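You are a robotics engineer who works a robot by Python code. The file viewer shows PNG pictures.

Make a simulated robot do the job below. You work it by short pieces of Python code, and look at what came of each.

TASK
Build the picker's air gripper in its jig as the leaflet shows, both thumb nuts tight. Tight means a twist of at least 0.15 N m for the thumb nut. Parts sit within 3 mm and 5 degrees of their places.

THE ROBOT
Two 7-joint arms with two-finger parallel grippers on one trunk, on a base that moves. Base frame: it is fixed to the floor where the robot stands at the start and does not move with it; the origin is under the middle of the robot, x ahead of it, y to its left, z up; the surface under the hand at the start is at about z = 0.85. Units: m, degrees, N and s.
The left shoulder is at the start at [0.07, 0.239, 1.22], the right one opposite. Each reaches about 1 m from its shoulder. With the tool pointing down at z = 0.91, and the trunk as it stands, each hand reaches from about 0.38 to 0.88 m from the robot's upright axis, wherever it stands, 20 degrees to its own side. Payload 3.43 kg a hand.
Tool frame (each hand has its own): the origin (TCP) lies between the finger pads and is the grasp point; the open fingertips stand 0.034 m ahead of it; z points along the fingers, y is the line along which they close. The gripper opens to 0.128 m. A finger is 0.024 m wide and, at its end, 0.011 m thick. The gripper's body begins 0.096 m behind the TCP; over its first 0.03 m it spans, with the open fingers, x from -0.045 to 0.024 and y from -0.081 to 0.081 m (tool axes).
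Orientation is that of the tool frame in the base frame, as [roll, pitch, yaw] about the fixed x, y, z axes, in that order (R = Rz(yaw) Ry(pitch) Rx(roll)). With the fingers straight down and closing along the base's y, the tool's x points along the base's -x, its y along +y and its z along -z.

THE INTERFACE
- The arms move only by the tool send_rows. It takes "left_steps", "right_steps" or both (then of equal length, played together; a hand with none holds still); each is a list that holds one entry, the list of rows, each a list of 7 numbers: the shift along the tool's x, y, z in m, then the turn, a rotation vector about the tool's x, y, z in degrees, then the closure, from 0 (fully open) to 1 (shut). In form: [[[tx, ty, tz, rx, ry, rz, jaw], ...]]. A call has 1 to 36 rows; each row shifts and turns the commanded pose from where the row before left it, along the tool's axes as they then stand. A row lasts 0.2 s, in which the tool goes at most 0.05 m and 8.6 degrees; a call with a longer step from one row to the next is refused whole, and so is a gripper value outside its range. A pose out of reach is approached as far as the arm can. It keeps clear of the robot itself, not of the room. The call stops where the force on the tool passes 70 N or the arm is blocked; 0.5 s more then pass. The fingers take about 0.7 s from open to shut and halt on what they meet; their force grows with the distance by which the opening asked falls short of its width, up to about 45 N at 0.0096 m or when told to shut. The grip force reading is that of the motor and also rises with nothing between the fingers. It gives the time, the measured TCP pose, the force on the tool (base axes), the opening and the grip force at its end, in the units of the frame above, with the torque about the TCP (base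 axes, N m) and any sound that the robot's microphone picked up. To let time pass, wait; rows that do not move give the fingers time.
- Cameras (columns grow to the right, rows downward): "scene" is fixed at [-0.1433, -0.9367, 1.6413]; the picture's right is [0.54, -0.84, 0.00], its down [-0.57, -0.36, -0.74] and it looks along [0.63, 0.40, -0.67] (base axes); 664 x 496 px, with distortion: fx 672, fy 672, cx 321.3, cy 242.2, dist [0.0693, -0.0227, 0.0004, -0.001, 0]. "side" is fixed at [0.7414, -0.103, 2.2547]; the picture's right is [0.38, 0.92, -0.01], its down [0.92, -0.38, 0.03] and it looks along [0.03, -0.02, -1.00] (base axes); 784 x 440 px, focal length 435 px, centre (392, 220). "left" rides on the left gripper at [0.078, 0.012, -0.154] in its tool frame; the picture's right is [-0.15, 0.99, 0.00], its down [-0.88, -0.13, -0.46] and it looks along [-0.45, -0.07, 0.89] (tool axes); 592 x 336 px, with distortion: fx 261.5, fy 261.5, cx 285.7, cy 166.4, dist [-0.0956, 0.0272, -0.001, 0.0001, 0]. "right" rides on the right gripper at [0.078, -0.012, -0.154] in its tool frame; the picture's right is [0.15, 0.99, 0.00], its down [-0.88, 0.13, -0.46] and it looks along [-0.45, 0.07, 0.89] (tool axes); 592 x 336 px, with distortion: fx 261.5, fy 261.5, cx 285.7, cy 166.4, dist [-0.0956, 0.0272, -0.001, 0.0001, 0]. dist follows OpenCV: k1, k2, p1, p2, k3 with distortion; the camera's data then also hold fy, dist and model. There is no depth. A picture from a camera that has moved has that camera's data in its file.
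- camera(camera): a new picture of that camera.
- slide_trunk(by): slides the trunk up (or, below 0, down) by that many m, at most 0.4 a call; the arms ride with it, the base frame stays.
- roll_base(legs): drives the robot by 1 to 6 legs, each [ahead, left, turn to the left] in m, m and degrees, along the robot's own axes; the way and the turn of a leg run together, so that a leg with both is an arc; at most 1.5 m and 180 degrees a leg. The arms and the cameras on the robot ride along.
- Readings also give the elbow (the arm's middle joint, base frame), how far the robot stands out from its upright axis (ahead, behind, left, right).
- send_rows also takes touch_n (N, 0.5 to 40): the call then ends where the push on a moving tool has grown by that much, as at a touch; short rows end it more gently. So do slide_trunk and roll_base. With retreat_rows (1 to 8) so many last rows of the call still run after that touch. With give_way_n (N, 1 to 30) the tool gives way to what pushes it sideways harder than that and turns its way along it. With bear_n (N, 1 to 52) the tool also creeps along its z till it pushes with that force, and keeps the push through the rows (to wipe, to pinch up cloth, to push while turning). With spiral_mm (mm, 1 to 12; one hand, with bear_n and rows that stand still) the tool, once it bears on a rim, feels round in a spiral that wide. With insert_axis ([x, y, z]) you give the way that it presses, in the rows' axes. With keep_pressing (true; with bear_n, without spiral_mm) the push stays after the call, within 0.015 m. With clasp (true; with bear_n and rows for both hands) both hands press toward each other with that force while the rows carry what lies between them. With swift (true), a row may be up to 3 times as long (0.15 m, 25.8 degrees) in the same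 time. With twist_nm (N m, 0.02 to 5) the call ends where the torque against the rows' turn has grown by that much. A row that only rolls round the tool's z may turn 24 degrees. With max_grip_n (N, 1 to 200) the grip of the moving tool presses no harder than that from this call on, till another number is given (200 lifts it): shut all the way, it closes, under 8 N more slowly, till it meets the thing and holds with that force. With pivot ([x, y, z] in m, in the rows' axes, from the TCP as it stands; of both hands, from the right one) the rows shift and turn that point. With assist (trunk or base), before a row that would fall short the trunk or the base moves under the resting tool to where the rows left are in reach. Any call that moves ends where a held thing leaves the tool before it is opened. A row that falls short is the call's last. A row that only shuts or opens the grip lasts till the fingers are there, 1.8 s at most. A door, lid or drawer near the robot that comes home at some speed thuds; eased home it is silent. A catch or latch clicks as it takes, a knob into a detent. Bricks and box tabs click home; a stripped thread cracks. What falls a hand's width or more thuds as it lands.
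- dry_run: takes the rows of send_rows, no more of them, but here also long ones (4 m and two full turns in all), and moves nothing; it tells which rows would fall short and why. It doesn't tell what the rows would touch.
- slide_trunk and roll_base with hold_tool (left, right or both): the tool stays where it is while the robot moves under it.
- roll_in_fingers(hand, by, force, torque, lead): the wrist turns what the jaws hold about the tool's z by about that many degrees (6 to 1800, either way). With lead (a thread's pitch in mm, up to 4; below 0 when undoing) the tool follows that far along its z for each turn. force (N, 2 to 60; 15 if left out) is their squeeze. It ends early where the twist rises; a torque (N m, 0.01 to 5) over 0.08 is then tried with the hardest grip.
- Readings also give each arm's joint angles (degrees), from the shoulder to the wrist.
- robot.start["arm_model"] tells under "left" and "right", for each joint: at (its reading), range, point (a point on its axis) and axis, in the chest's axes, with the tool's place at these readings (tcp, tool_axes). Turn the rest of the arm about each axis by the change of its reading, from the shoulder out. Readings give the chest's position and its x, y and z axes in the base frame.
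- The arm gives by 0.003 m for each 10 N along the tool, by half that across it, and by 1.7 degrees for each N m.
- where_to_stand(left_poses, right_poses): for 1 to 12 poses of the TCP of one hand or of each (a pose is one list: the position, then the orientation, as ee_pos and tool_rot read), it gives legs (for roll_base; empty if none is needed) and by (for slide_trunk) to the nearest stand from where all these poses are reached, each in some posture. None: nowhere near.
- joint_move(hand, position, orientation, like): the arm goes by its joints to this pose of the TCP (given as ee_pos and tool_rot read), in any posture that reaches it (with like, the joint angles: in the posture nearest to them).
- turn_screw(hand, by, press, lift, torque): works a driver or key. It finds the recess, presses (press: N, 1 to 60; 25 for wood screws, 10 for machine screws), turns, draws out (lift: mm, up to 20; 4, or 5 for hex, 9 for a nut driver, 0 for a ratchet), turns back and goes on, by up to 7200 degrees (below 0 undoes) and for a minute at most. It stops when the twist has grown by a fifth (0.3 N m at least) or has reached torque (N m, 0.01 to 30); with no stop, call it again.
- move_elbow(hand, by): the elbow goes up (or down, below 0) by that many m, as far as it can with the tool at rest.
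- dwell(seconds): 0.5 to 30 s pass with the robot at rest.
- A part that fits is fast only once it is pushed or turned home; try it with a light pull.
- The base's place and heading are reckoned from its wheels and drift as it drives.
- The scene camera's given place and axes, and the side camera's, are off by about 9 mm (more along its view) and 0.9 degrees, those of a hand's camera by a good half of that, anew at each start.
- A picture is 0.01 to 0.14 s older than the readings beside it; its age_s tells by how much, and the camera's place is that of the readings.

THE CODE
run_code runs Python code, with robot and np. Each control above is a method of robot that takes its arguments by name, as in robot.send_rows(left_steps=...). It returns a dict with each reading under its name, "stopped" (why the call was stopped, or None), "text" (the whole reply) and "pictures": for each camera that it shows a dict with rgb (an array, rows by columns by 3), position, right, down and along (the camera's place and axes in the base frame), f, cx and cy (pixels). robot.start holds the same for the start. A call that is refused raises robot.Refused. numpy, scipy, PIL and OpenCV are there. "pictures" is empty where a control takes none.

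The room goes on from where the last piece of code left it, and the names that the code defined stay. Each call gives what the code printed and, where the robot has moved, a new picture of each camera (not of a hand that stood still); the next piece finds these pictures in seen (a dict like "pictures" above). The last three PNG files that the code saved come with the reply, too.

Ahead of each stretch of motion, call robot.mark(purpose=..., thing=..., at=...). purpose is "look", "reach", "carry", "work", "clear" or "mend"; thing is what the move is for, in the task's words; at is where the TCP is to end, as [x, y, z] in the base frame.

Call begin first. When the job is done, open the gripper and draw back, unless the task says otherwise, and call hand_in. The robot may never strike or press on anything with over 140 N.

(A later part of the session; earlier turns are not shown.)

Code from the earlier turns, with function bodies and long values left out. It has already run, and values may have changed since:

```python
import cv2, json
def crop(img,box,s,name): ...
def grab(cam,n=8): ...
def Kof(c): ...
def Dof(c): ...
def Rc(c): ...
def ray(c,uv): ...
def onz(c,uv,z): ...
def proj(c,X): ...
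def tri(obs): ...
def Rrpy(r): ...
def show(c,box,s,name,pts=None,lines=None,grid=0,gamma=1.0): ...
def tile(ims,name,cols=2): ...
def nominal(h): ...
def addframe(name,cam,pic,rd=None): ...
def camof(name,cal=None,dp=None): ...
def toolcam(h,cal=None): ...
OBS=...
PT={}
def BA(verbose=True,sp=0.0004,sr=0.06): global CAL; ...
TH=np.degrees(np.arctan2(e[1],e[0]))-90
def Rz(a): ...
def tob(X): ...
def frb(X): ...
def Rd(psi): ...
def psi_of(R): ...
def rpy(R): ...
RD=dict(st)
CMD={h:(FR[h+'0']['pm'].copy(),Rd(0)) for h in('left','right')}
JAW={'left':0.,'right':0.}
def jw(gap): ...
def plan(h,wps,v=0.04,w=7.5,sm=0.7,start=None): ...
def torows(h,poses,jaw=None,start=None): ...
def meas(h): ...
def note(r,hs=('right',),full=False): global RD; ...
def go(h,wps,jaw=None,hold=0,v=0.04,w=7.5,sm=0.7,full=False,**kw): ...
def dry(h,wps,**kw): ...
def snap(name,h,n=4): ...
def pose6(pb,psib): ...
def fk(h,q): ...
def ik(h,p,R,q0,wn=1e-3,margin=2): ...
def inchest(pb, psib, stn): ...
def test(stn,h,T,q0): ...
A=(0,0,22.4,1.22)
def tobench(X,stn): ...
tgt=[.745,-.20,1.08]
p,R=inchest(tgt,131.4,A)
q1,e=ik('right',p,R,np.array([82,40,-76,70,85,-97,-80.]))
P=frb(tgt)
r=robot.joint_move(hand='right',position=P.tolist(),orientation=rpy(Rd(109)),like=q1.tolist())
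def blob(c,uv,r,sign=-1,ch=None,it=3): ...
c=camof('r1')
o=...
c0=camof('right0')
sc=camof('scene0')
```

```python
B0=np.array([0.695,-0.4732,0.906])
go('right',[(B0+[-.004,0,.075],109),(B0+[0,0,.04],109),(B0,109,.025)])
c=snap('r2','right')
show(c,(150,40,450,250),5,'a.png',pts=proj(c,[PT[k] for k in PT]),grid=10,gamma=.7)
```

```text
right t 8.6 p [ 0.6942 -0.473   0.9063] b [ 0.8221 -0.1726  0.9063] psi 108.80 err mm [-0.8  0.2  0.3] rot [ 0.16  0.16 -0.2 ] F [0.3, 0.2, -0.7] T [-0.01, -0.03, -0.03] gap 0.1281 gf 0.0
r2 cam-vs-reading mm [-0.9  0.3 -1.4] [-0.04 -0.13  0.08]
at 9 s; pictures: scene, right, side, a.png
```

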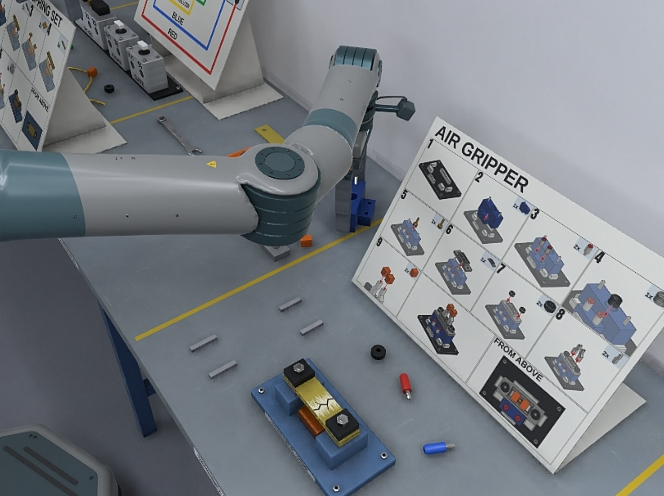

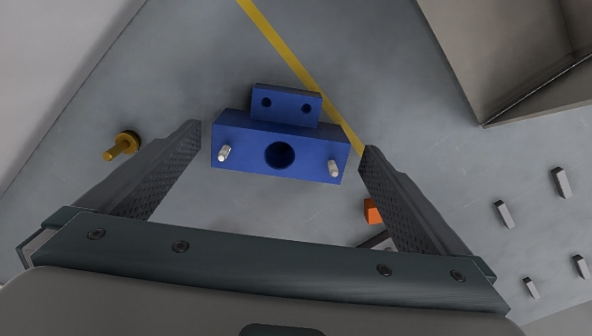

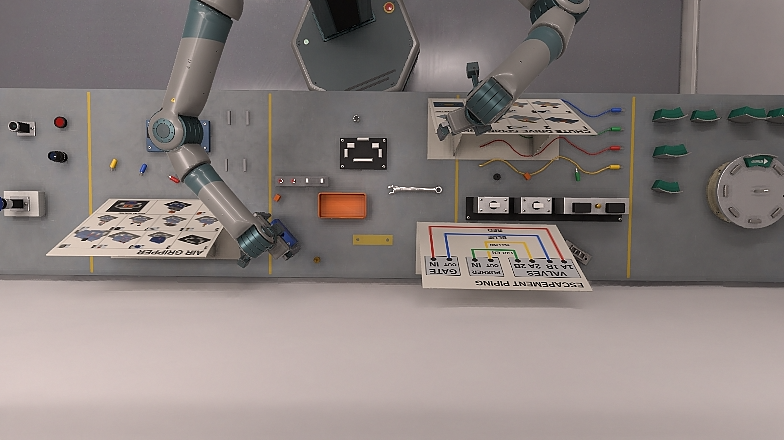

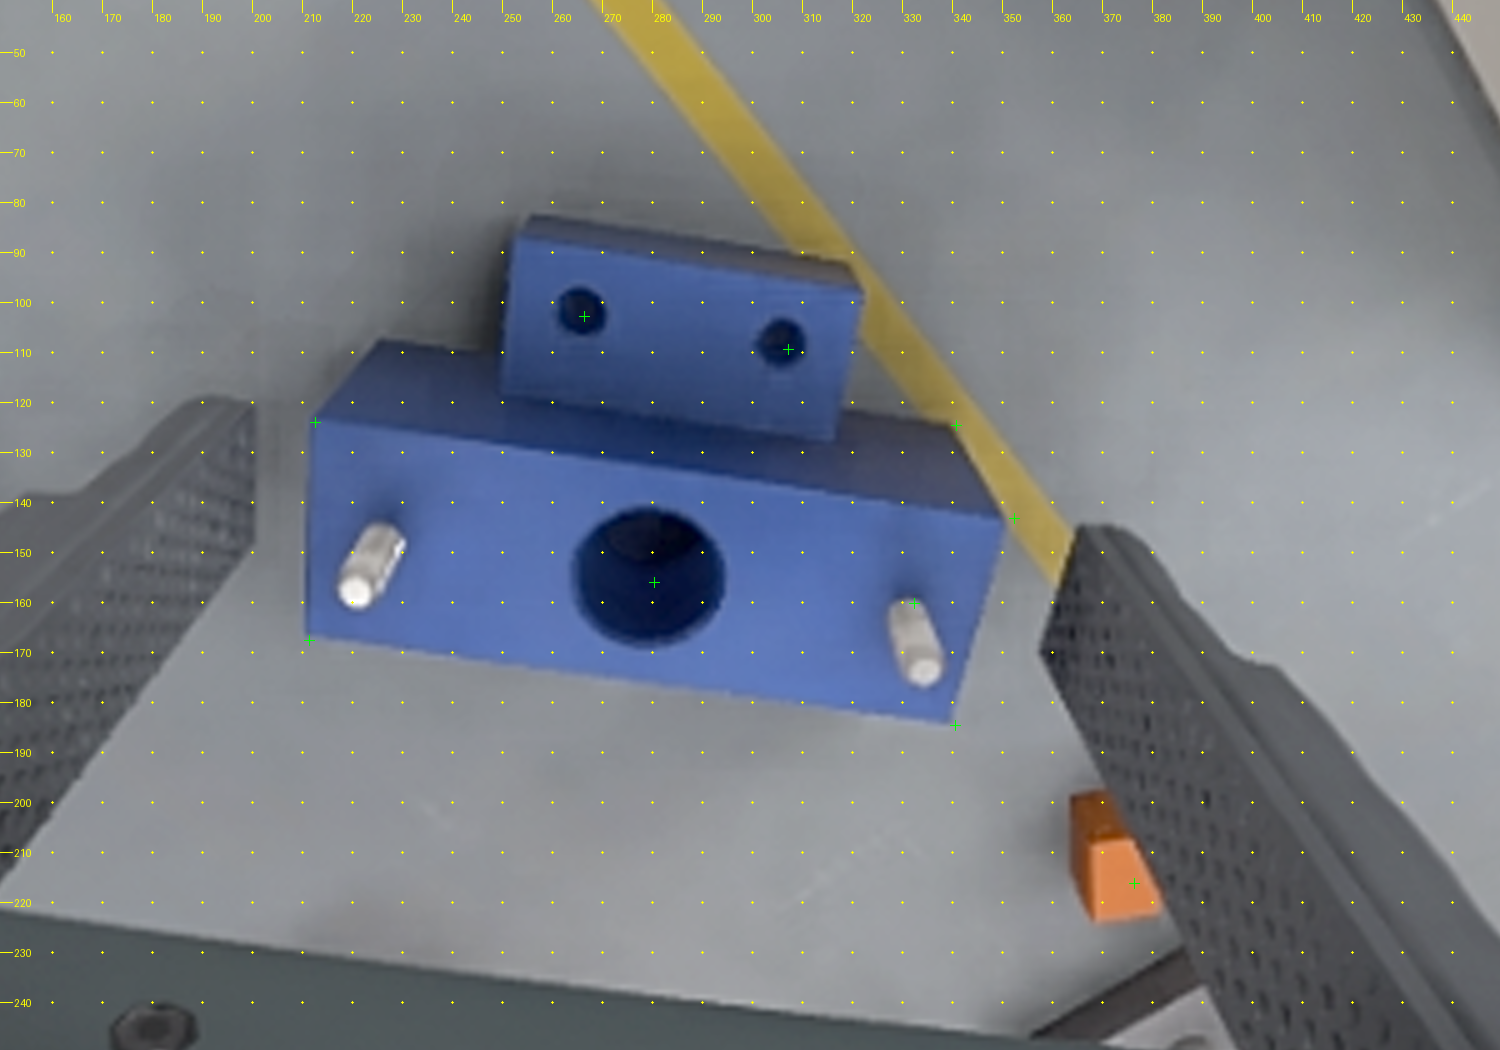

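```python
c=camof('r2')
o={'bore0':blob(c,(279.3,155),19),'hA0':blob(c,(306,108),8),'hB0':blob(c,(266,101.5),8),'tFS':(211.6,123.0),'tFB':(210.3,166.5),'tNB':(339.6,184.3),'tNS':(351.1,143.0),'bNS':(340.2,124.3)}
for k,v in o.items(): OBS[k]['r2']=v
print(o)
go('right',[],jaw=1.0,hold=1)
J=np.mean([PT[k] for k in('jFR','jFL','jBR','jBL')],0);print(J,tob(J))
robot.mark(purpose='carry',thing='gripper body',at=[float(J[0]),float(J[1]),0.916])
JH=np.array([J[0],J[1],0.965])
go('right',[(B0+[0,0,.085],109),(JH+[.01,-.02,.03],TH+5),(JH,TH)],w=8.2)
c=snap('r3','right')
show(c,(150,20,450,250),5,'a.png',pts=proj(c,[PT[k] for k in PT]),grid=10,gamma=.7)
```

```text
Traceback (most recent call last):
  File "code16", line 3, in <module>
    o={'bore0':blob(c,(279.3,155),19),'hA0':blob(c,(306,108),8),'hB0':blob(c,(266,101.5),8),'tFS':(211.6,123.0),'tFB':(210.3,166.5),'tNB':(339.6,184.3),'tNS':(351.1,143.0),'bNS':(340.2,124.3)}
                                            ~~~~^^^^^^^^^^^^^^^
  File "code13", line 6, in blob
    n=int(2*r*s)+1;M=np.array([[s,0,-(u-r)*s],[0,s,-(v-r)*s]]);W=cv2.warpAffine(g,M,(n,n),flags=cv2.INTER_CUBIC)*sign
                                                                 ~~~~~~~~~~~~~~^^^^^^^^^^^^^^^^^^^^^^^^^^^^^^^^^
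cv2.error: OpenCV(4.12.0) /io/opencv/modules/imgproc/src/imgwarp.cpp:2729: error: (-215:Assertion failed) (M0.type() == CV_32F || M0.type() == CV_64F) && M0.rows == 2 && M0.cols == 3 in function 'warpAffine'
at 9 s; pictures: none, as the robot has not moved
```

```python
_blob=blob
def blob(c,uv,r,sign=-1,ch=None,it=3):
    a=_blob(c,(float(uv[0]),float(uv[1])),float(r),sign,ch,it);return (float(a[0]),float(a[1]))
c=camof('r2')
o={'bore0':blob(c,(279.3,155),19),'hA0':blob(c,(306,108),8),'hB0':blob(c,(266,101.5),8),'tFS':(211.6,123.0),'tFB':(210.3,166.5),'tNB':(339.6,184.3),'tNS':(351.1,143.0),'bNS':(340.2,124.3)}
for k,v in o.items(): OBS[k]['r2']=v
print(o)
go('right',[],jaw=1.0,hold=1)
assert 0.09<RD['right_finger_gap']<0.1
J=np.mean([PT[k] for k in('jFR','jFL','jBR','jBL')],0);print(J,tob(J))
robot.mark(purpose='carry',thing='gripper body',at=[float(J[0]),float(J[1]),0.916])
JH=np.array([J[0],J[1],0.965])
go('right',[(B0+[0,0,.085],109),(JH+[.01,-.02,.03],TH+5),(JH,TH)],w=8.2)
c=snap('r3','right')
show(c,(150,20,450,250),5,'a.png',pts=proj(c,[PT[k] for k in PT]),grid=10,gamma=.7)
```

```text
{'bore0': (279.29, 154.78), 'hA0': (305.85, 108.31), 'hB0': (265.87, 102.04), 'tFS': (211.6, 123.0), 'tFB': (210.3, 166.5), 'tNB': (339.6, 184.3), 'tNS': (351.1, 143.0), 'bNS': (340.2, 124.3)}
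right t 9.7 p [ 0.6937 -0.4734  0.9061] b [ 0.8218 -0.1732  0.9061] psi 108.70 err mm [-1.3 -0.2  0.1] rot [ 0.32  0.   -0.3 ] F [-0.9, 0.6, 0.4] T [0.03, -0.14, 0.04] gap 0.0974 gf 45.0
[ 0.5545 -0.141   0.8624] [0.5663 0.0811 0.8624]
right t 14.7 p [ 0.5553 -0.1386  0.9657] b [0.5662 0.0836 0.9657] psi -22.40 err mm [0.8 2.4 0.7] rot [0.08 0.18 0.01] F [-0.9, -0.7, -3.6] T [-0.02, -0.03, 0.0] gap 0.0974 gf 45.0
r3 cam-vs-reading mm [ 0.2 -1.  -0.7] [-0.08  0.05  0.16]
at 15 s; pictures: scene, right, side, a.png
```

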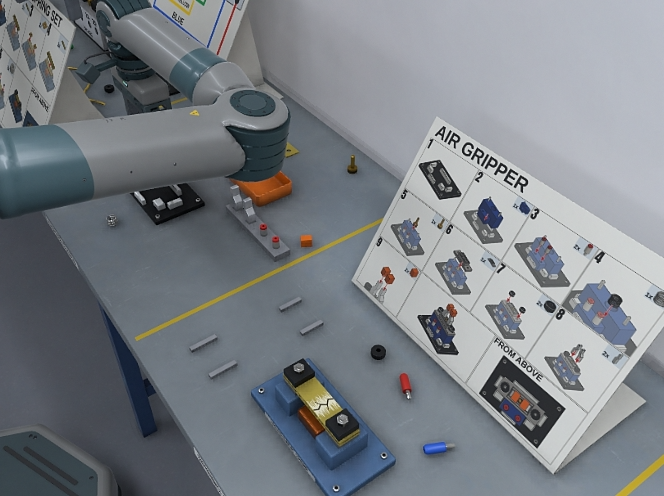

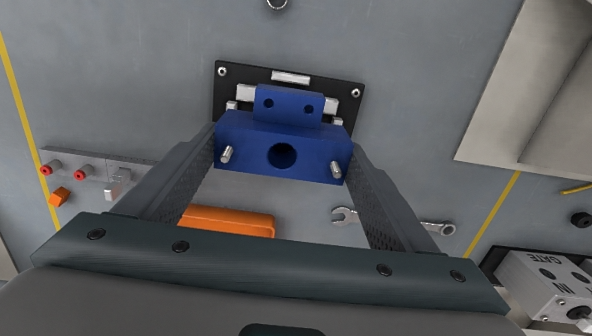

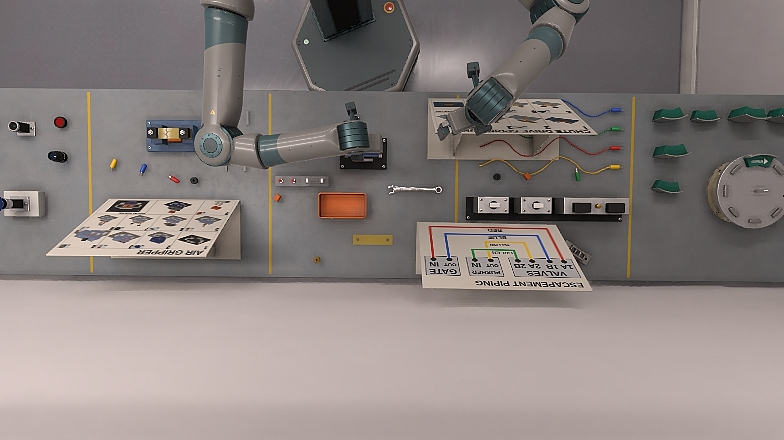

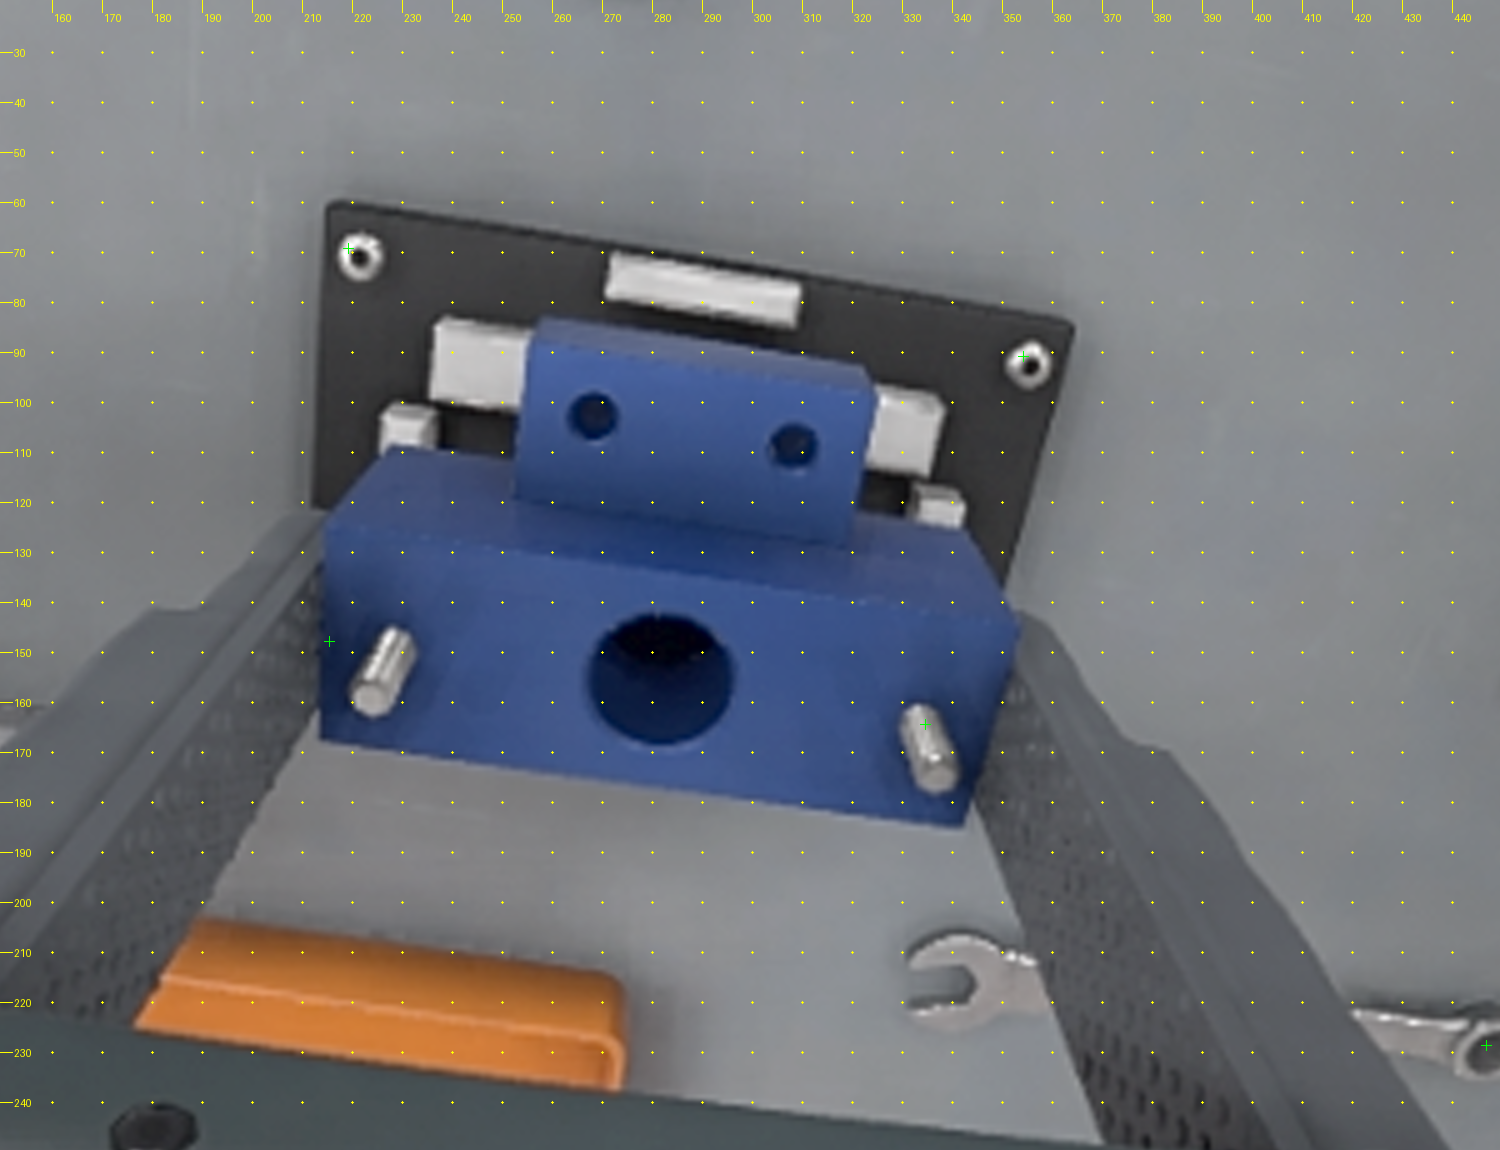

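```python
c=camof('r3')
g=lambda k:proj(c,PT[k])[0]
o={'jFR':blob(c,(221.6,70.8),7,1),'jFL':blob(c,(355.3,92.4),7,1),'fit1':blob(c,(45,170.5),3,ch=[1,0,0]),'fit2':blob(c,(79.5,175.5),3,ch=[1,0,0]),'ring':blob(c,(447.5,229.5),7)}
print(o)
tile([show(c,(25,140,145,215),7,None,pts=o.values(),grid=10),show(c,(420,140,592,250),5,None,pts=o.values(),grid=10),show(c,(205,55,305,125),8,None,pts=o.values(),grid=5),show(c,(285,65,385,135),8,None,pts=o.values(),grid=5)],'a.png')
```

```text
{'jFR': (221.22, 70.24), 'jFL': (355.48, 91.27), 'fit1': (44.17, 170.53), 'fit2': (77.97, 175.73), 'ring': (447.66, 229.93)}
at 15 s; pictures: a.png
```

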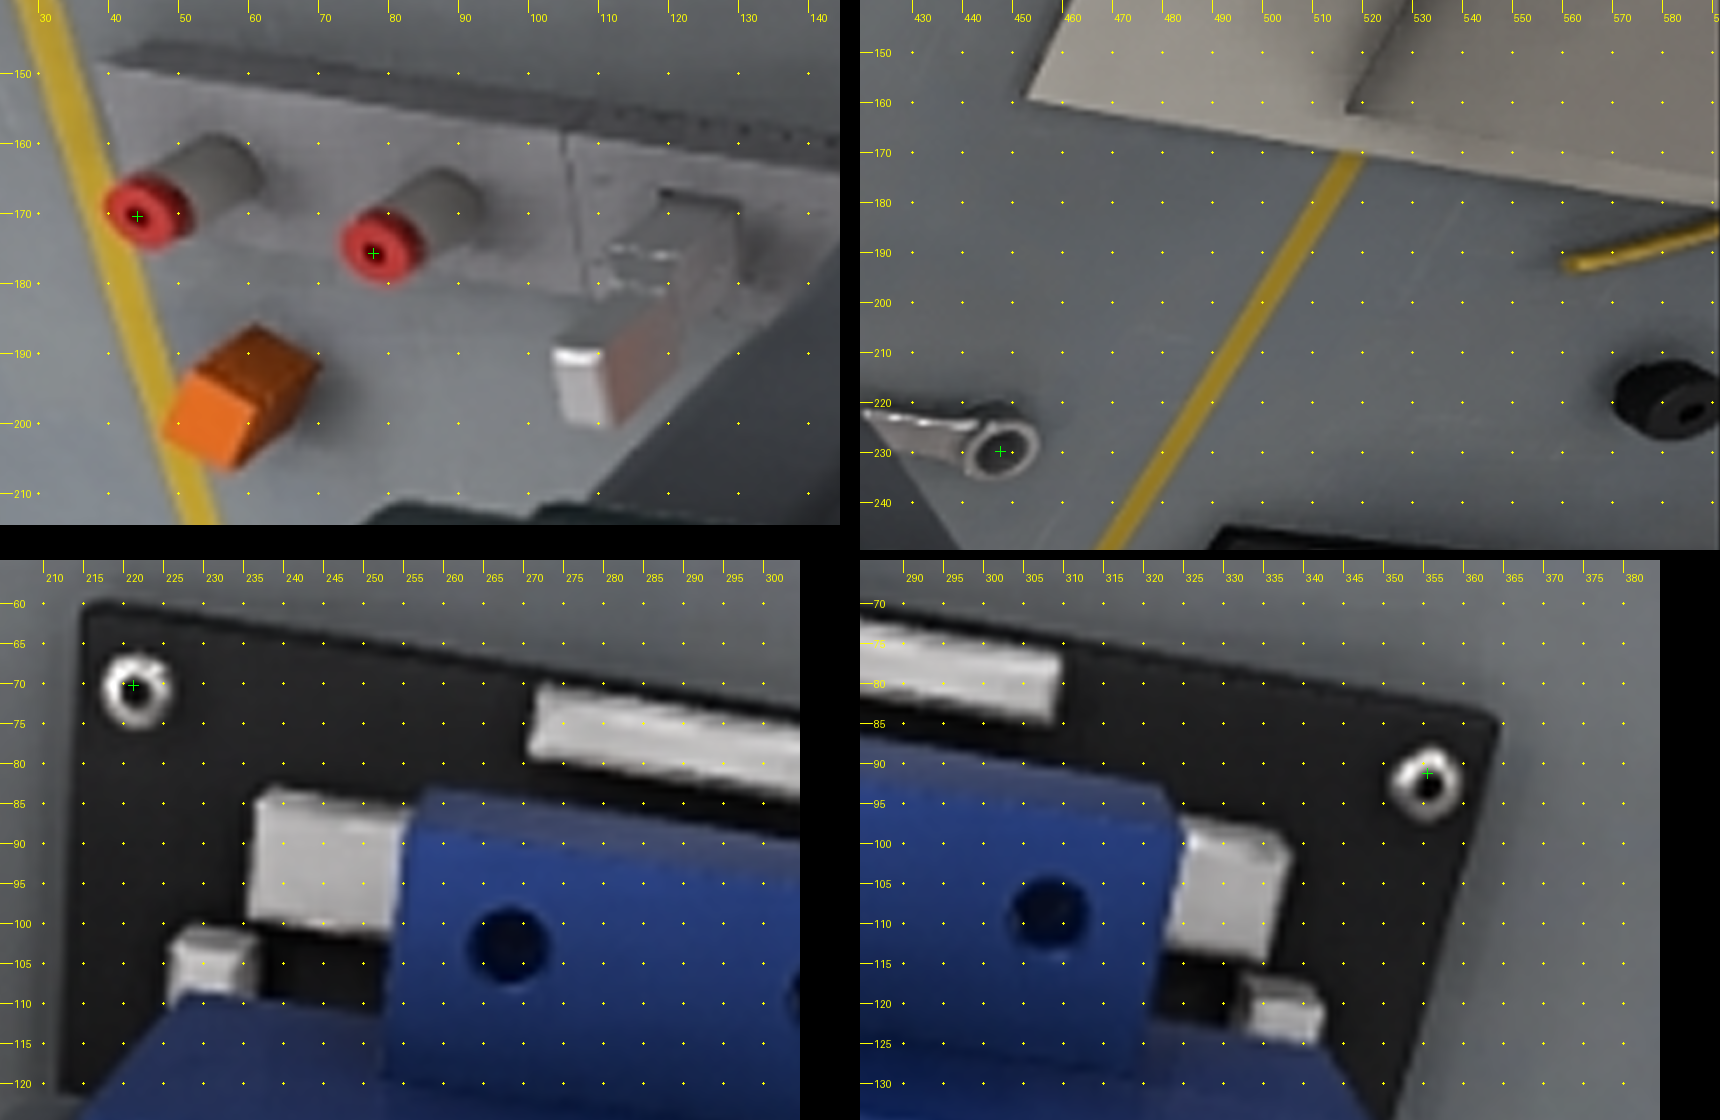

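```python
o.update({'jFR':(221.6,70.9),'jFL':(355.5,92.4),'jaw1':(107.9,195.0),'pad1':(54.3,200.3),'chuteBR':(452.5,159.3)})
for k,v in o.items(): OBS[k]['r3']=v
OBS['nut2']={'r3':(585.8,221.6),'right0':(504.2,255.5),'scene0':(108.8,86.8)}
BA(sp=0.0006)
for k in PT: print(k,PT[k],tob(PT[k]))
e=(PT['jFL']-PT['jFR'])+(PT['jBL']-PT['jBR']);print('bench',np.degrees(np.arctan2(e[1],e[0]))-90)
# body in hand
c=camof('r3');tc=toolcam('right')
c2=camof('r2');zt=(c2['tR'].T@(PT['bore0']-c2['tp']));print('bore in tool at r2',zt)
zt=zt[2];zs=(c2['tR'].T@((PT['hA0']+PT['hB0'])/2-c2['tp']))[2]
b=onz(tc,blob(c,(281.5,155.3),19),zt);hb=onz(tc,blob(c,(268.2,102.7),8),zs);ha=onz(tc,blob(c,(308.2,108.7),8),zs)
print(b,ha,hb,np.degrees(np.arctan2((ha-hb)[0],(ha-hb)[1])))
for uv in [(214.3,123.6),(213.3,167.6),(342.3,185.0),(353.6,143.6)]: print(onz(tc,uv,zt))
print('tcp',c['tp'],tob(c['tp']),'CMD',tob(CMD['right'][0]),'J',tob(np.mean([PT[k] for k in('jFR','jFL','jBR','jBL')],0)))
for uv in [(235.6,99.5),(335.6,114.8),(270.3,79),(308.7,85)]: print('stop',tob(onz(c,uv,.870)))
```

```text
scene [-1.1 -0.   5.6] [ 0.09  0.07 -0.35]
side [ 1.2 -0.2 -9.7] [-0.14 -0.31  0.5 ]
left [-5.8  2.4 16.5] [-0.16 -0.48  0.22]
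right [ 0.   4.5 -2.4] [ 0.5   0.26 -0.11]
left0 [-0.09 -0.08  0.06] [ 0.   -0.01 -0.02]
r1 [ 0.67 -0.37 -0.31] [-0.01 -0.03 -0.01]
r2 [-0.05 -0.08  0.08] [ 0.   -0.    0.01]
r3 [-0.68 -0.33 -0.06] [-0.05  0.03 -0.  ]
right0 [0.15 0.87 0.25] [ 0.07 -0.02 -0.01]
{'fingright': [[0.3, 0.0], [0.0, 0.4], [0.2, -0.5], [-0.5, 0.4]], 'fingleft': [[0.1, -0.1], [0.4, 0.3], [-0.2, -0.7], [-0.1, 0.5]]} cost 38.85873102487366
jFR [ 0.4926 -0.1853  0.8621] [0.526  0.0165 0.8621]
jFL [ 0.5432 -0.0637  0.8619] [0.5264 0.1482 0.8619]
jBR [ 0.5682 -0.2169  0.862 ] [0.608  0.0161 0.862 ]
jBL [ 0.6184 -0.0953  0.8616] [0.6081 0.1477 0.8616]
bore0 [ 0.6959 -0.4733  0.8917] [ 0.8238 -0.1723  0.8917]
hA0 [ 0.6916 -0.5074  0.8703] [ 0.8328 -0.2053  0.8703]
hB0 [ 0.72   -0.4977  0.8699] [ 0.8554 -0.1856  0.8699]
tNS [ 0.6551 -0.5049  0.891 ] [ 0.7981 -0.217   0.891 ]
tNB [ 0.6445 -0.473   0.8921] [ 0.7762 -0.1915  0.8921]
tFB [ 0.7368 -0.4416  0.8919] [ 0.8494 -0.1273  0.8919]
tFS [ 0.7474 -0.4736  0.8925] [ 0.8715 -0.1529  0.8925]
bNB [ 0.6445 -0.4734  0.8494] [ 0.7763 -0.192   0.8494]
bNS [ 0.6555 -0.505   0.8496] [ 0.7985 -0.2169  0.8496]
fit1 [ 0.5389 -0.4141  0.8804] [ 0.6561 -0.1773  0.8804]
fit2 [ 0.5543 -0.3771  0.8804] [ 0.6563 -0.1373  0.8804]
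nut1 [ 0.4326 -0.6724  0.8626] [ 0.6562 -0.4567  0.8626]
nut2 [0.784  0.2263 0.8608] [0.6385 0.5081 0.8608]
pad2 [0.8179 0.3149 0.8582] [0.6361 0.6029 0.8582]
ring [0.7529 0.0387 0.8561] [0.6813 0.3228 0.8561]
chuteBR [0.6476 0.0418 0.8521] [0.5828 0.2855 0.8521]
escLo [ 0.8197 -0.0642  0.9247] [0.7823 0.2531 0.9247]
escRed [ 0.8435 -0.0362  0.9436] [0.7935 0.2882 0.9436]
escFoot [ 0.8216 -0.0647  0.8514] [0.7842 0.2535 0.8514]
gateTop [0.8555 0.1668 0.9511] [0.7273 0.4803 0.9511]
airTop [ 0.6846 -0.6195  1.1093] [ 0.8691 -0.3117  1.1093]
airLo [ 0.5438 -0.5636  0.8527] [ 0.7176 -0.3137  0.8527]
pisTop [ 0.814  -0.4072  0.8847] [ 0.9078 -0.066   0.8847]
jaw1 [ 0.5737 -0.3301  0.9062] [ 0.6563 -0.0865  0.9062]
jaw2 [ 0.5907 -0.2893  0.9065] [ 0.6564 -0.0422  0.9065]
pad1 [ 0.5826 -0.4483  0.865 ] [ 0.7095 -0.1923  0.865 ]
bench -22.515163973235175
bore in tool at r2 [ 0.0011 -0.0019  0.014 ]
[ 0.0011 -0.0002  0.014 ] [0.0319 0.015  0.0355] [ 0.0318 -0.0151  0.0355] 0.11911605267429175
[ 0.0176 -0.0489  0.014 ]
[-0.0164 -0.0487  0.014 ]
[-0.0164  0.0489  0.014 ]
[0.0177 0.0485 0.014 ]
tcp [ 0.5547 -0.1395  0.9653] [0.566  0.0826 0.9653] CMD [0.5663 0.0811 0.965 ] J [0.5671 0.0821 0.8619]
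stop [0.5496 0.0334 0.87  ]
stop [0.5497 0.132  0.87  ]
stop [0.5257 0.0641 0.87  ]
stop [0.5256 0.1005 0.87  ]
at 15 s; pictures: none, as the robot has not moved
```

```python
TH=-22.48
def rel(h,db): return CMD[h][0]+frb(db)
P1=rel('right',[.0018,-.0002,-.025]);P2=P1.copy();P2[2]=0.911
r=go('right',[(P1,TH),(P2,TH)],v=0.005,sm=0.3,touch_n=8,full=True)
c=snap('r4','right')
show(c,(150,40,450,250),5,'a.png',grid=10,gamma=.7)
```

```text
time: 17.9
left_ee_pos: [0.6235, 0.1381, 1.1566]
left_tool_rot: [-180.0, -0.1, 180.0]
left_force: [0.0, 0.7, 0.2]
left_ft_torque: [0.01, -0.02, 0.02]
left_finger_gap: 0.128
left_gripper_force: 0.1
left_joint angles: [92.0, 26.3, -65.3, 91.8, 92.6, -115.4, 66.5]
left_elbow: [0.4672, 0.4029, 1.2533]
right_ee_pos: [0.5567, -0.1407, 0.9146]
right_tool_rot: [-179.9, 0.0, 157.6]
right_force: [0.9, 1.8, -2.9]
right_ft_torque: [0.0, 0.01, -0.08]
right_finger_gap: 0.0974
right_gripper_force: 45.3
right_joint angles: [75.5, 34.5, -81.4, 110.3, 78.6, -94.3, 96.9]
right_elbow: [0.4281, -0.4541, 1.1359]
right joints allow a turn about the tool's z of: [80.0, -270.0]
trunk travel left (down, up): [-0.704, 0.236]
robot x, y, heading: [-0.0031, 0.0024, 0.1]
stands out: [0.677, 0.299, 0.486, 0.528]
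chest position: [0.0058, 0.0006, 1.2239]
chest axes: [[1.0, 0.0, -0.0049], [0.0, 1.0, -0.0001], [0.0049, 0.0001, 1.0]]
stopped in row 12 (right hand): the force on the tool changed by as much as was asked; the commanded pose now lies on the row's line, as far along as the tool got
right t 17.9 p [ 0.5567 -0.1407  0.9146] b [0.5682 0.0829 0.9146] psi -22.40 err mm [0.6 1.1 3.6] rot [-0.09  0.04  0.08] F [0.9, 1.8, -2.9] T [0.0, 0.01, -0.08] gap 0.0974 gf 45.3
r4 cam-vs-reading mm [ 0.7 -1.1  0.6] [ 0.03 -0.   -0.09]
at 18 s; pictures: scene, right, side, a.png
```

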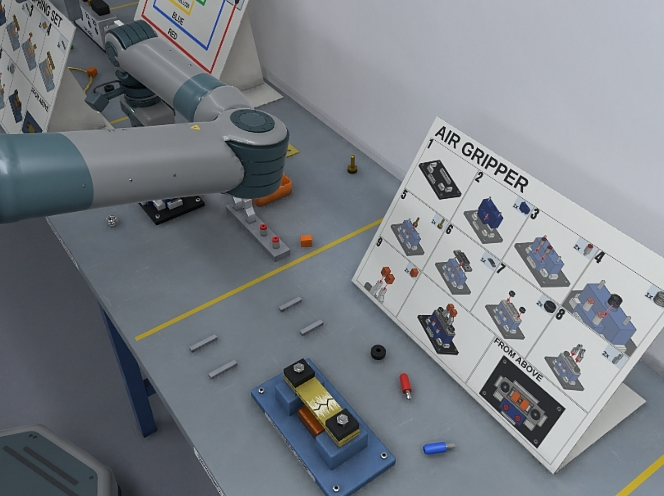

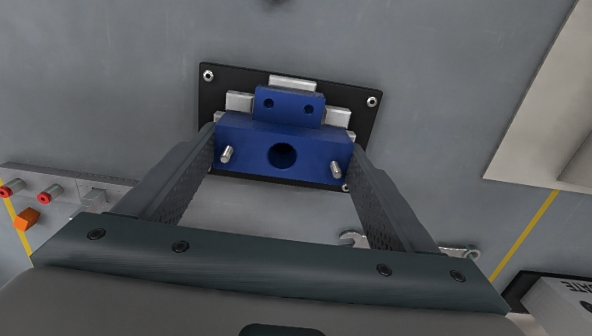

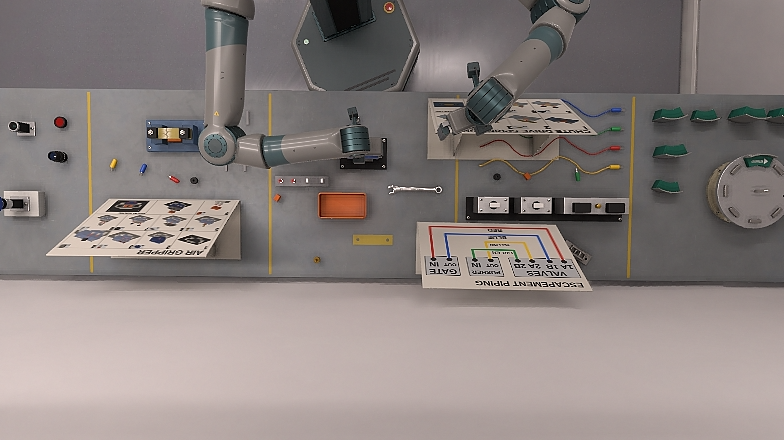

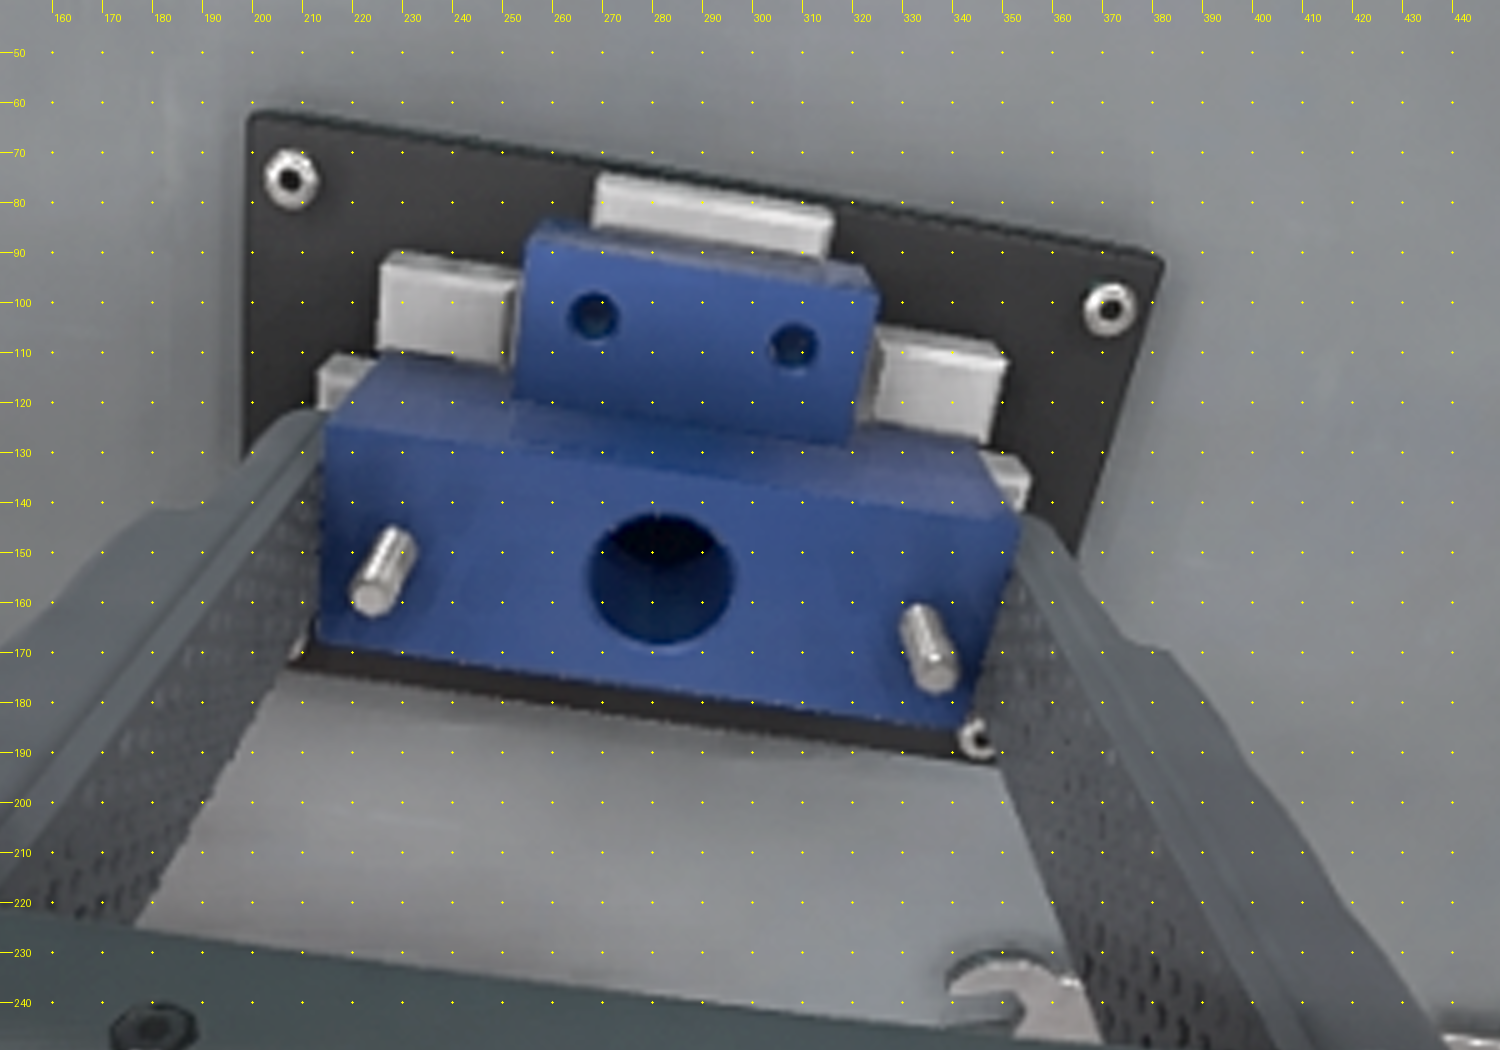

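```python
def go(h,wps,jaw=None,hold=0,v=0.04,w=7.5,sm=0.7,full=False,pre=0,**kw):
    poses=plan(h,wps,v,w,sm) if wps else []
    poses=[CMD[h]]*pre+poses+[poses[-1] if poses else CMD[h]]*hold
    rows=torows(h,poses,jaw);p0=CMD[h][0]
    for i in range(0,len(rows),36):
        r=robot.send_rows(**{h+'_steps':[rows[i:i+36]]},**kw)
        if r.get('stopped'): break
    JAW[h]=rows[-1][6];CMD[h]=poses[-1];note(r,(h,),full)
    if r.get('stopped') or 'bear_n' in kw:
        m=meas(h)[0];Q=np.array([p0]+[q for q,_ in poses]);best=(1e9,m)
        for a,b in zip(Q[:-1],Q[1:]):
            d=b-a
            if d@d<1e-12: continue
            q=a+d*np.clip((m-a)@d/(d@d),0,1);e=np.linalg.norm(q-m)
            if e<best[0]: best=(e,q)
        q=best[1].copy() if best[0]<1 else poses[-1][0].copy()
        if 'bear_n' in kw: q[2]=m[2]
        CMD[h]=(q,poses[-1][1])
    return r
CMD['right']=(np.array([P2[0],P2[1],0.9148]),Rd(TH))
c=camof('r4')
for k,v in {'jFR':blob(c,(207.6,75.5),3.6),'jFL':blob(c,(371.6,101.3),3.6),'fit2':blob(c,(44,196),3.5,ch=[1,0,0])}.items(): OBS[k]['r4']=v;print(k,v,proj(c,PT[k]))
robot.mark(purpose='clear',thing='gripper body',at=[float(P2[0]),float(P2[1]),0.965])
go('right',[],jaw=jw(0.115),hold=1)
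c=snap('r5','right')
F2=frb([.6563-.0025,-.1373,0.900])
robot.mark(purpose='reach',thing='air fitting',at=F2.tolist())
up=rel('right',[0,0,.055])
go('right',[(up,TH,.03),(F2+[0,0,.065],TH),(F2,TH,.025)],jaw=[(4,jw(0.028))])
c=snap('r6','right')
tile([show(camof('r5'),(185,50,395,200),6,None,grid=10,gamma=.7),show(c,(215,85,355,185),9,None,pts=proj(c,[PT[k] for k in PT]),grid=10,gamma=.7)],'a.png',1)
```

```text
jFR (207.61, 75.69) [[207.468   74.8031]]
jFL (371.79, 101.6) [[372.0019 100.6992]]
fit2 (46.92, 193.48) [[ 41.9638 198.85  ]]
right t 18.6 p [ 0.5554 -0.1421  0.9154] b [0.5675 0.0811 0.9154] psi -22.40 err mm [-0.7 -0.3  0.6] rot [-0.09  0.04  0.08] F [-0.5, 1.3, -0.3] T [-0.01, -0.05, 0.03] gap 0.1145 gf 0.1
r5 cam-vs-reading mm [ 1.  -0.7 -0.2] [ 0.13 -0.01 -0.03]
right t 21.9 p [ 0.551  -0.3776  0.9011] b [ 0.6535 -0.1382  0.9011] psi -22.20 err mm [-0.6 -0.7  1.1] rot [ 0.18 -0.08  0.28] F [-0.1, -0.4, -0.4] T [0.01, 0.03, 0.01] gap 0.0279 gf 0.1
r6 cam-vs-reading mm [ 0.6  0.6 -1.6] [ 0.08 -0.   -0.16]
at 22 s; pictures: scene, right, side, a.png
```

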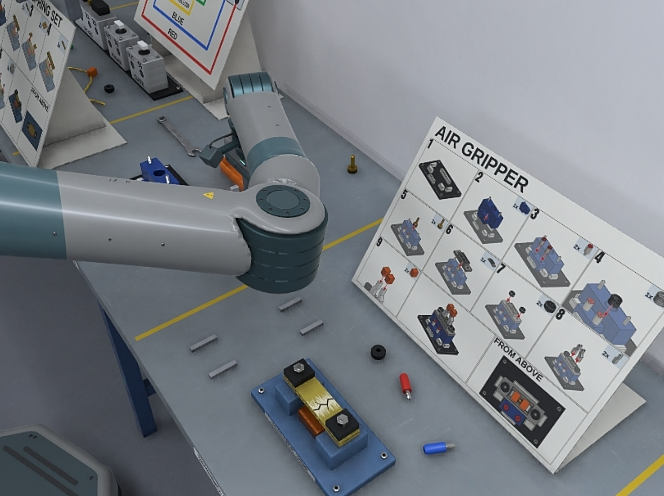

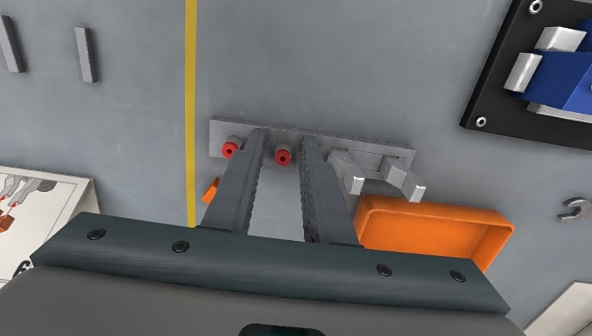

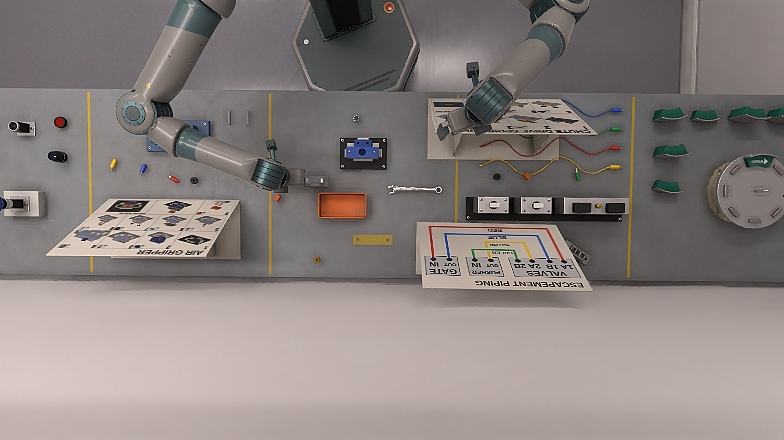

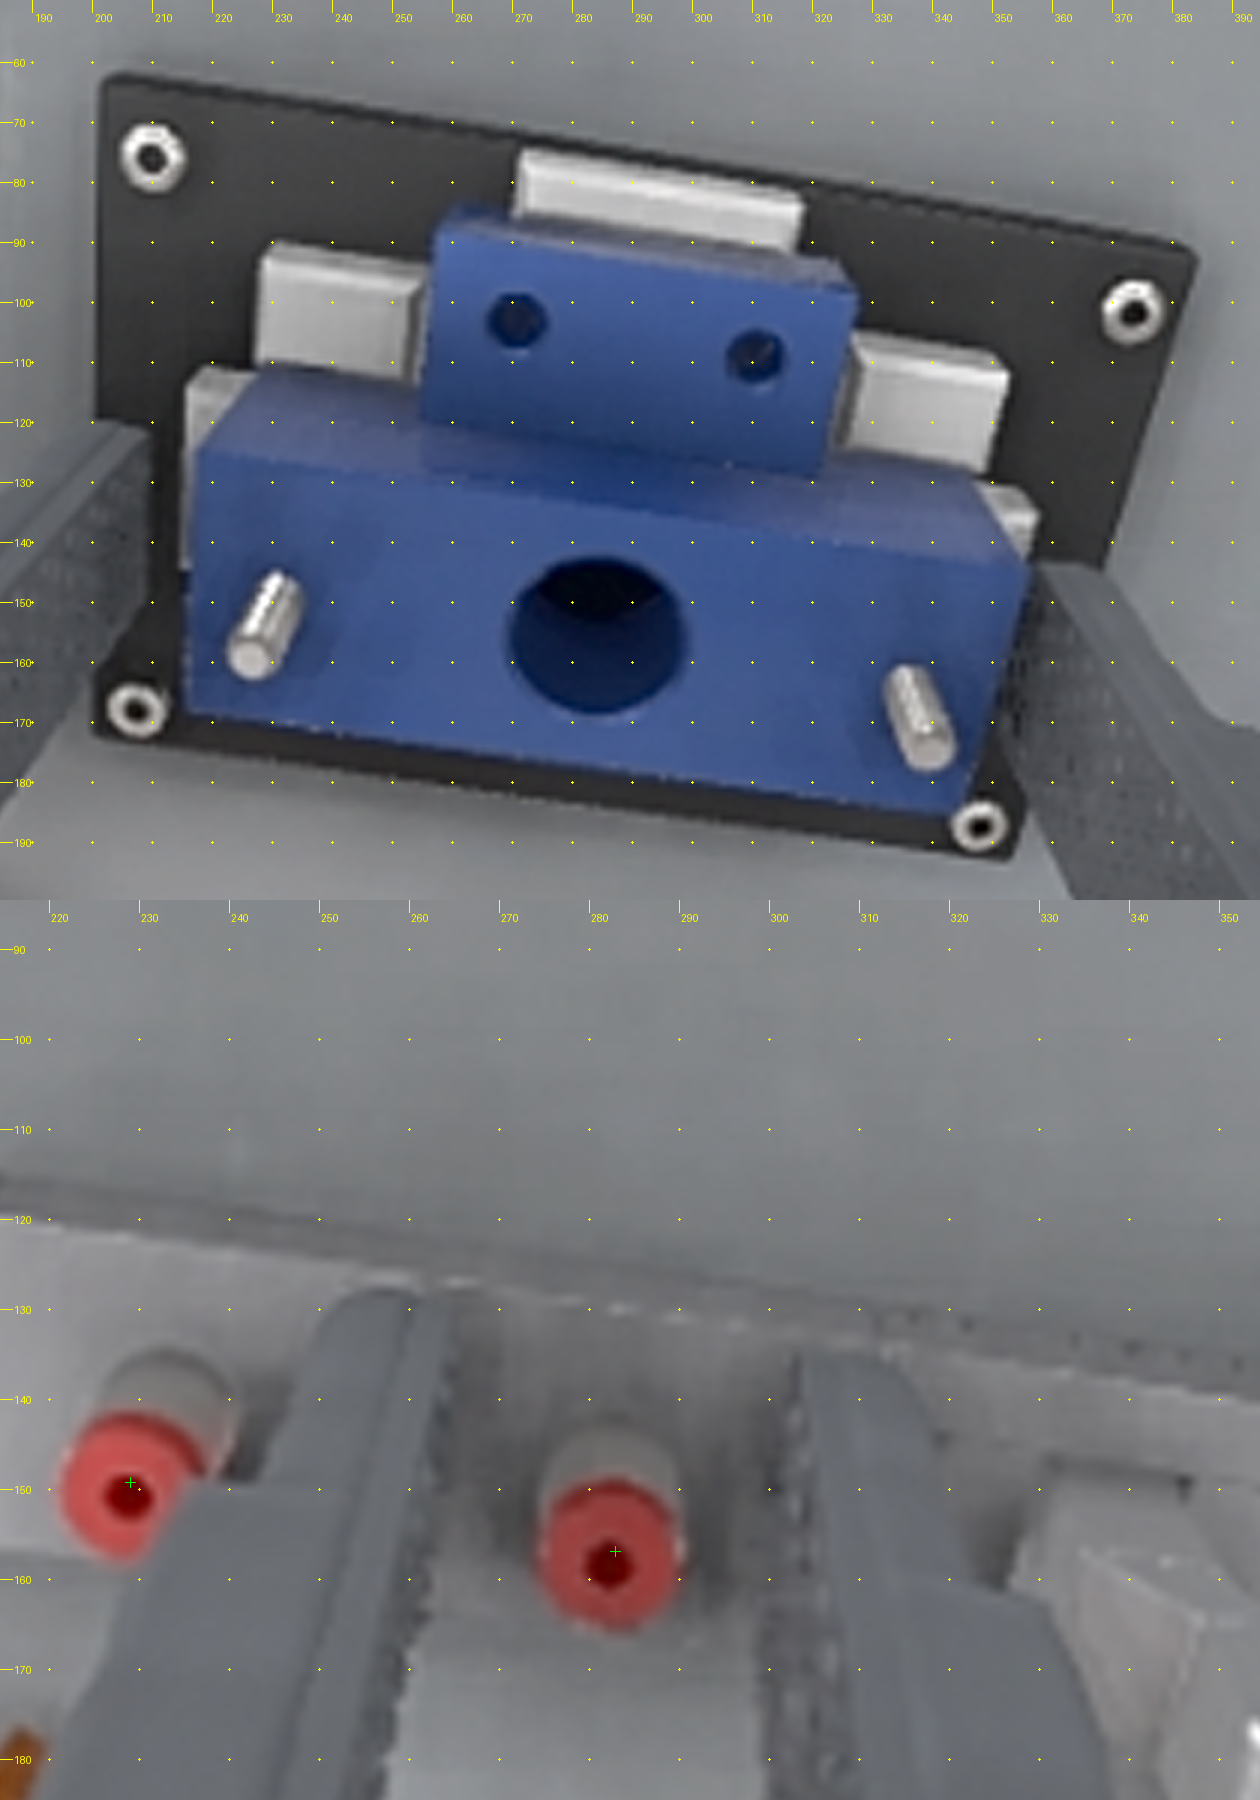

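```python
del OBS['fit2']['r4']
def addobs(fr,d):
    c=camof(fr);out={}
    for k,v in d.items():
        if len(v)>2: v=blob(c,v[:2],*v[2:])
        OBS.setdefault(k,{})[fr]=v;out[k]=(v,np.round(np.array(v)-proj(c,PT[k])[0],1).tolist() if k in PT else None)
    print(fr,out)
RED=[1,0,0]
addobs('r5',{'jFR':(210,76,3.6),'jFL':(373.5,101.7,3.6),'jBR':(207.5,168,3.2),'jBL':(348,187.4,3.2),'hR':(270.8,103,8),'hL':(310.5,109,8),'bore':(284,155.5,19),'stR':(226.4,159.3),'stL':(339.4,174.7),
  'cFR':(216.9,124.2),'cBR':(215.6,168.0),'cFL':(356.3,144.3)})
addobs('r4',{'hR':(268.2,102.7,8),'hL':(308.2,108.7,8),'bore':(281.5,155.3,19)})
addobs('r6',{'fit1':(228.8,150.7,4.5,-1,RED),'fit2':(282.2,158.2,4.5,-1,RED),'jBR':(481.5,122,3),'jFR':(535.5,6,3.5)})
c=camof('r6');sc=dict(seen['scene']);addframe('s6','scene',grab('scene',6));addframe('d6','side',grab('side',6))
tile([show(c,(320,135,440,210),8,None,grid=5,gamma=.8),show(c,(455,0,592,150),5,None,grid=10,gamma=.7,pts=[OBS['jBR']['r6'],OBS['jFR']['r6']]),show(camof('s6'),(125,145,200,195),12,None,grid=5,gamma=.7),show(camof('d6'),(335,130,395,175),14,None,grid=5,gamma=.7)],'a.png')
```

```text
r5 {'jFR': ((209.78, 76.04), [0.3, 0.3]), 'jFL': ((373.51, 101.91), [0.2, 0.3]), 'jBR': ((207.28, 168.02), [0.5, -0.2]), 'jBL': ((347.94, 187.46), [0.4, 0.3]), 'hR': ((270.62, 103.13), None), 'hL': ((310.44, 109.1), None), 'bore': ((284.09, 155.32), None), 'stR': ((226.4, 159.3), None), 'stL': ((339.4, 174.7), None), 'cFR': ((216.9, 124.2), None), 'cBR': ((215.6, 168.0), None), 'cFL': ((356.3, 144.3), None)}
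r4 {'hR': ((268.26, 102.88), None), 'hL': ((308.38, 108.84), None), 'bore': ((281.67, 155.22), None)}
r6 {'fit1': ((228.91, 150.9), [-0.2, 1.7]), 'fit2': ((282.17, 158.45), [-0.7, 1.5]), 'jBR': ((481.14, 121.59), [-0.4, 1.6]), 'jFR': ((535.93, 6.4), [-1.1, 2.1])}
at 22 s; pictures: a.png
```

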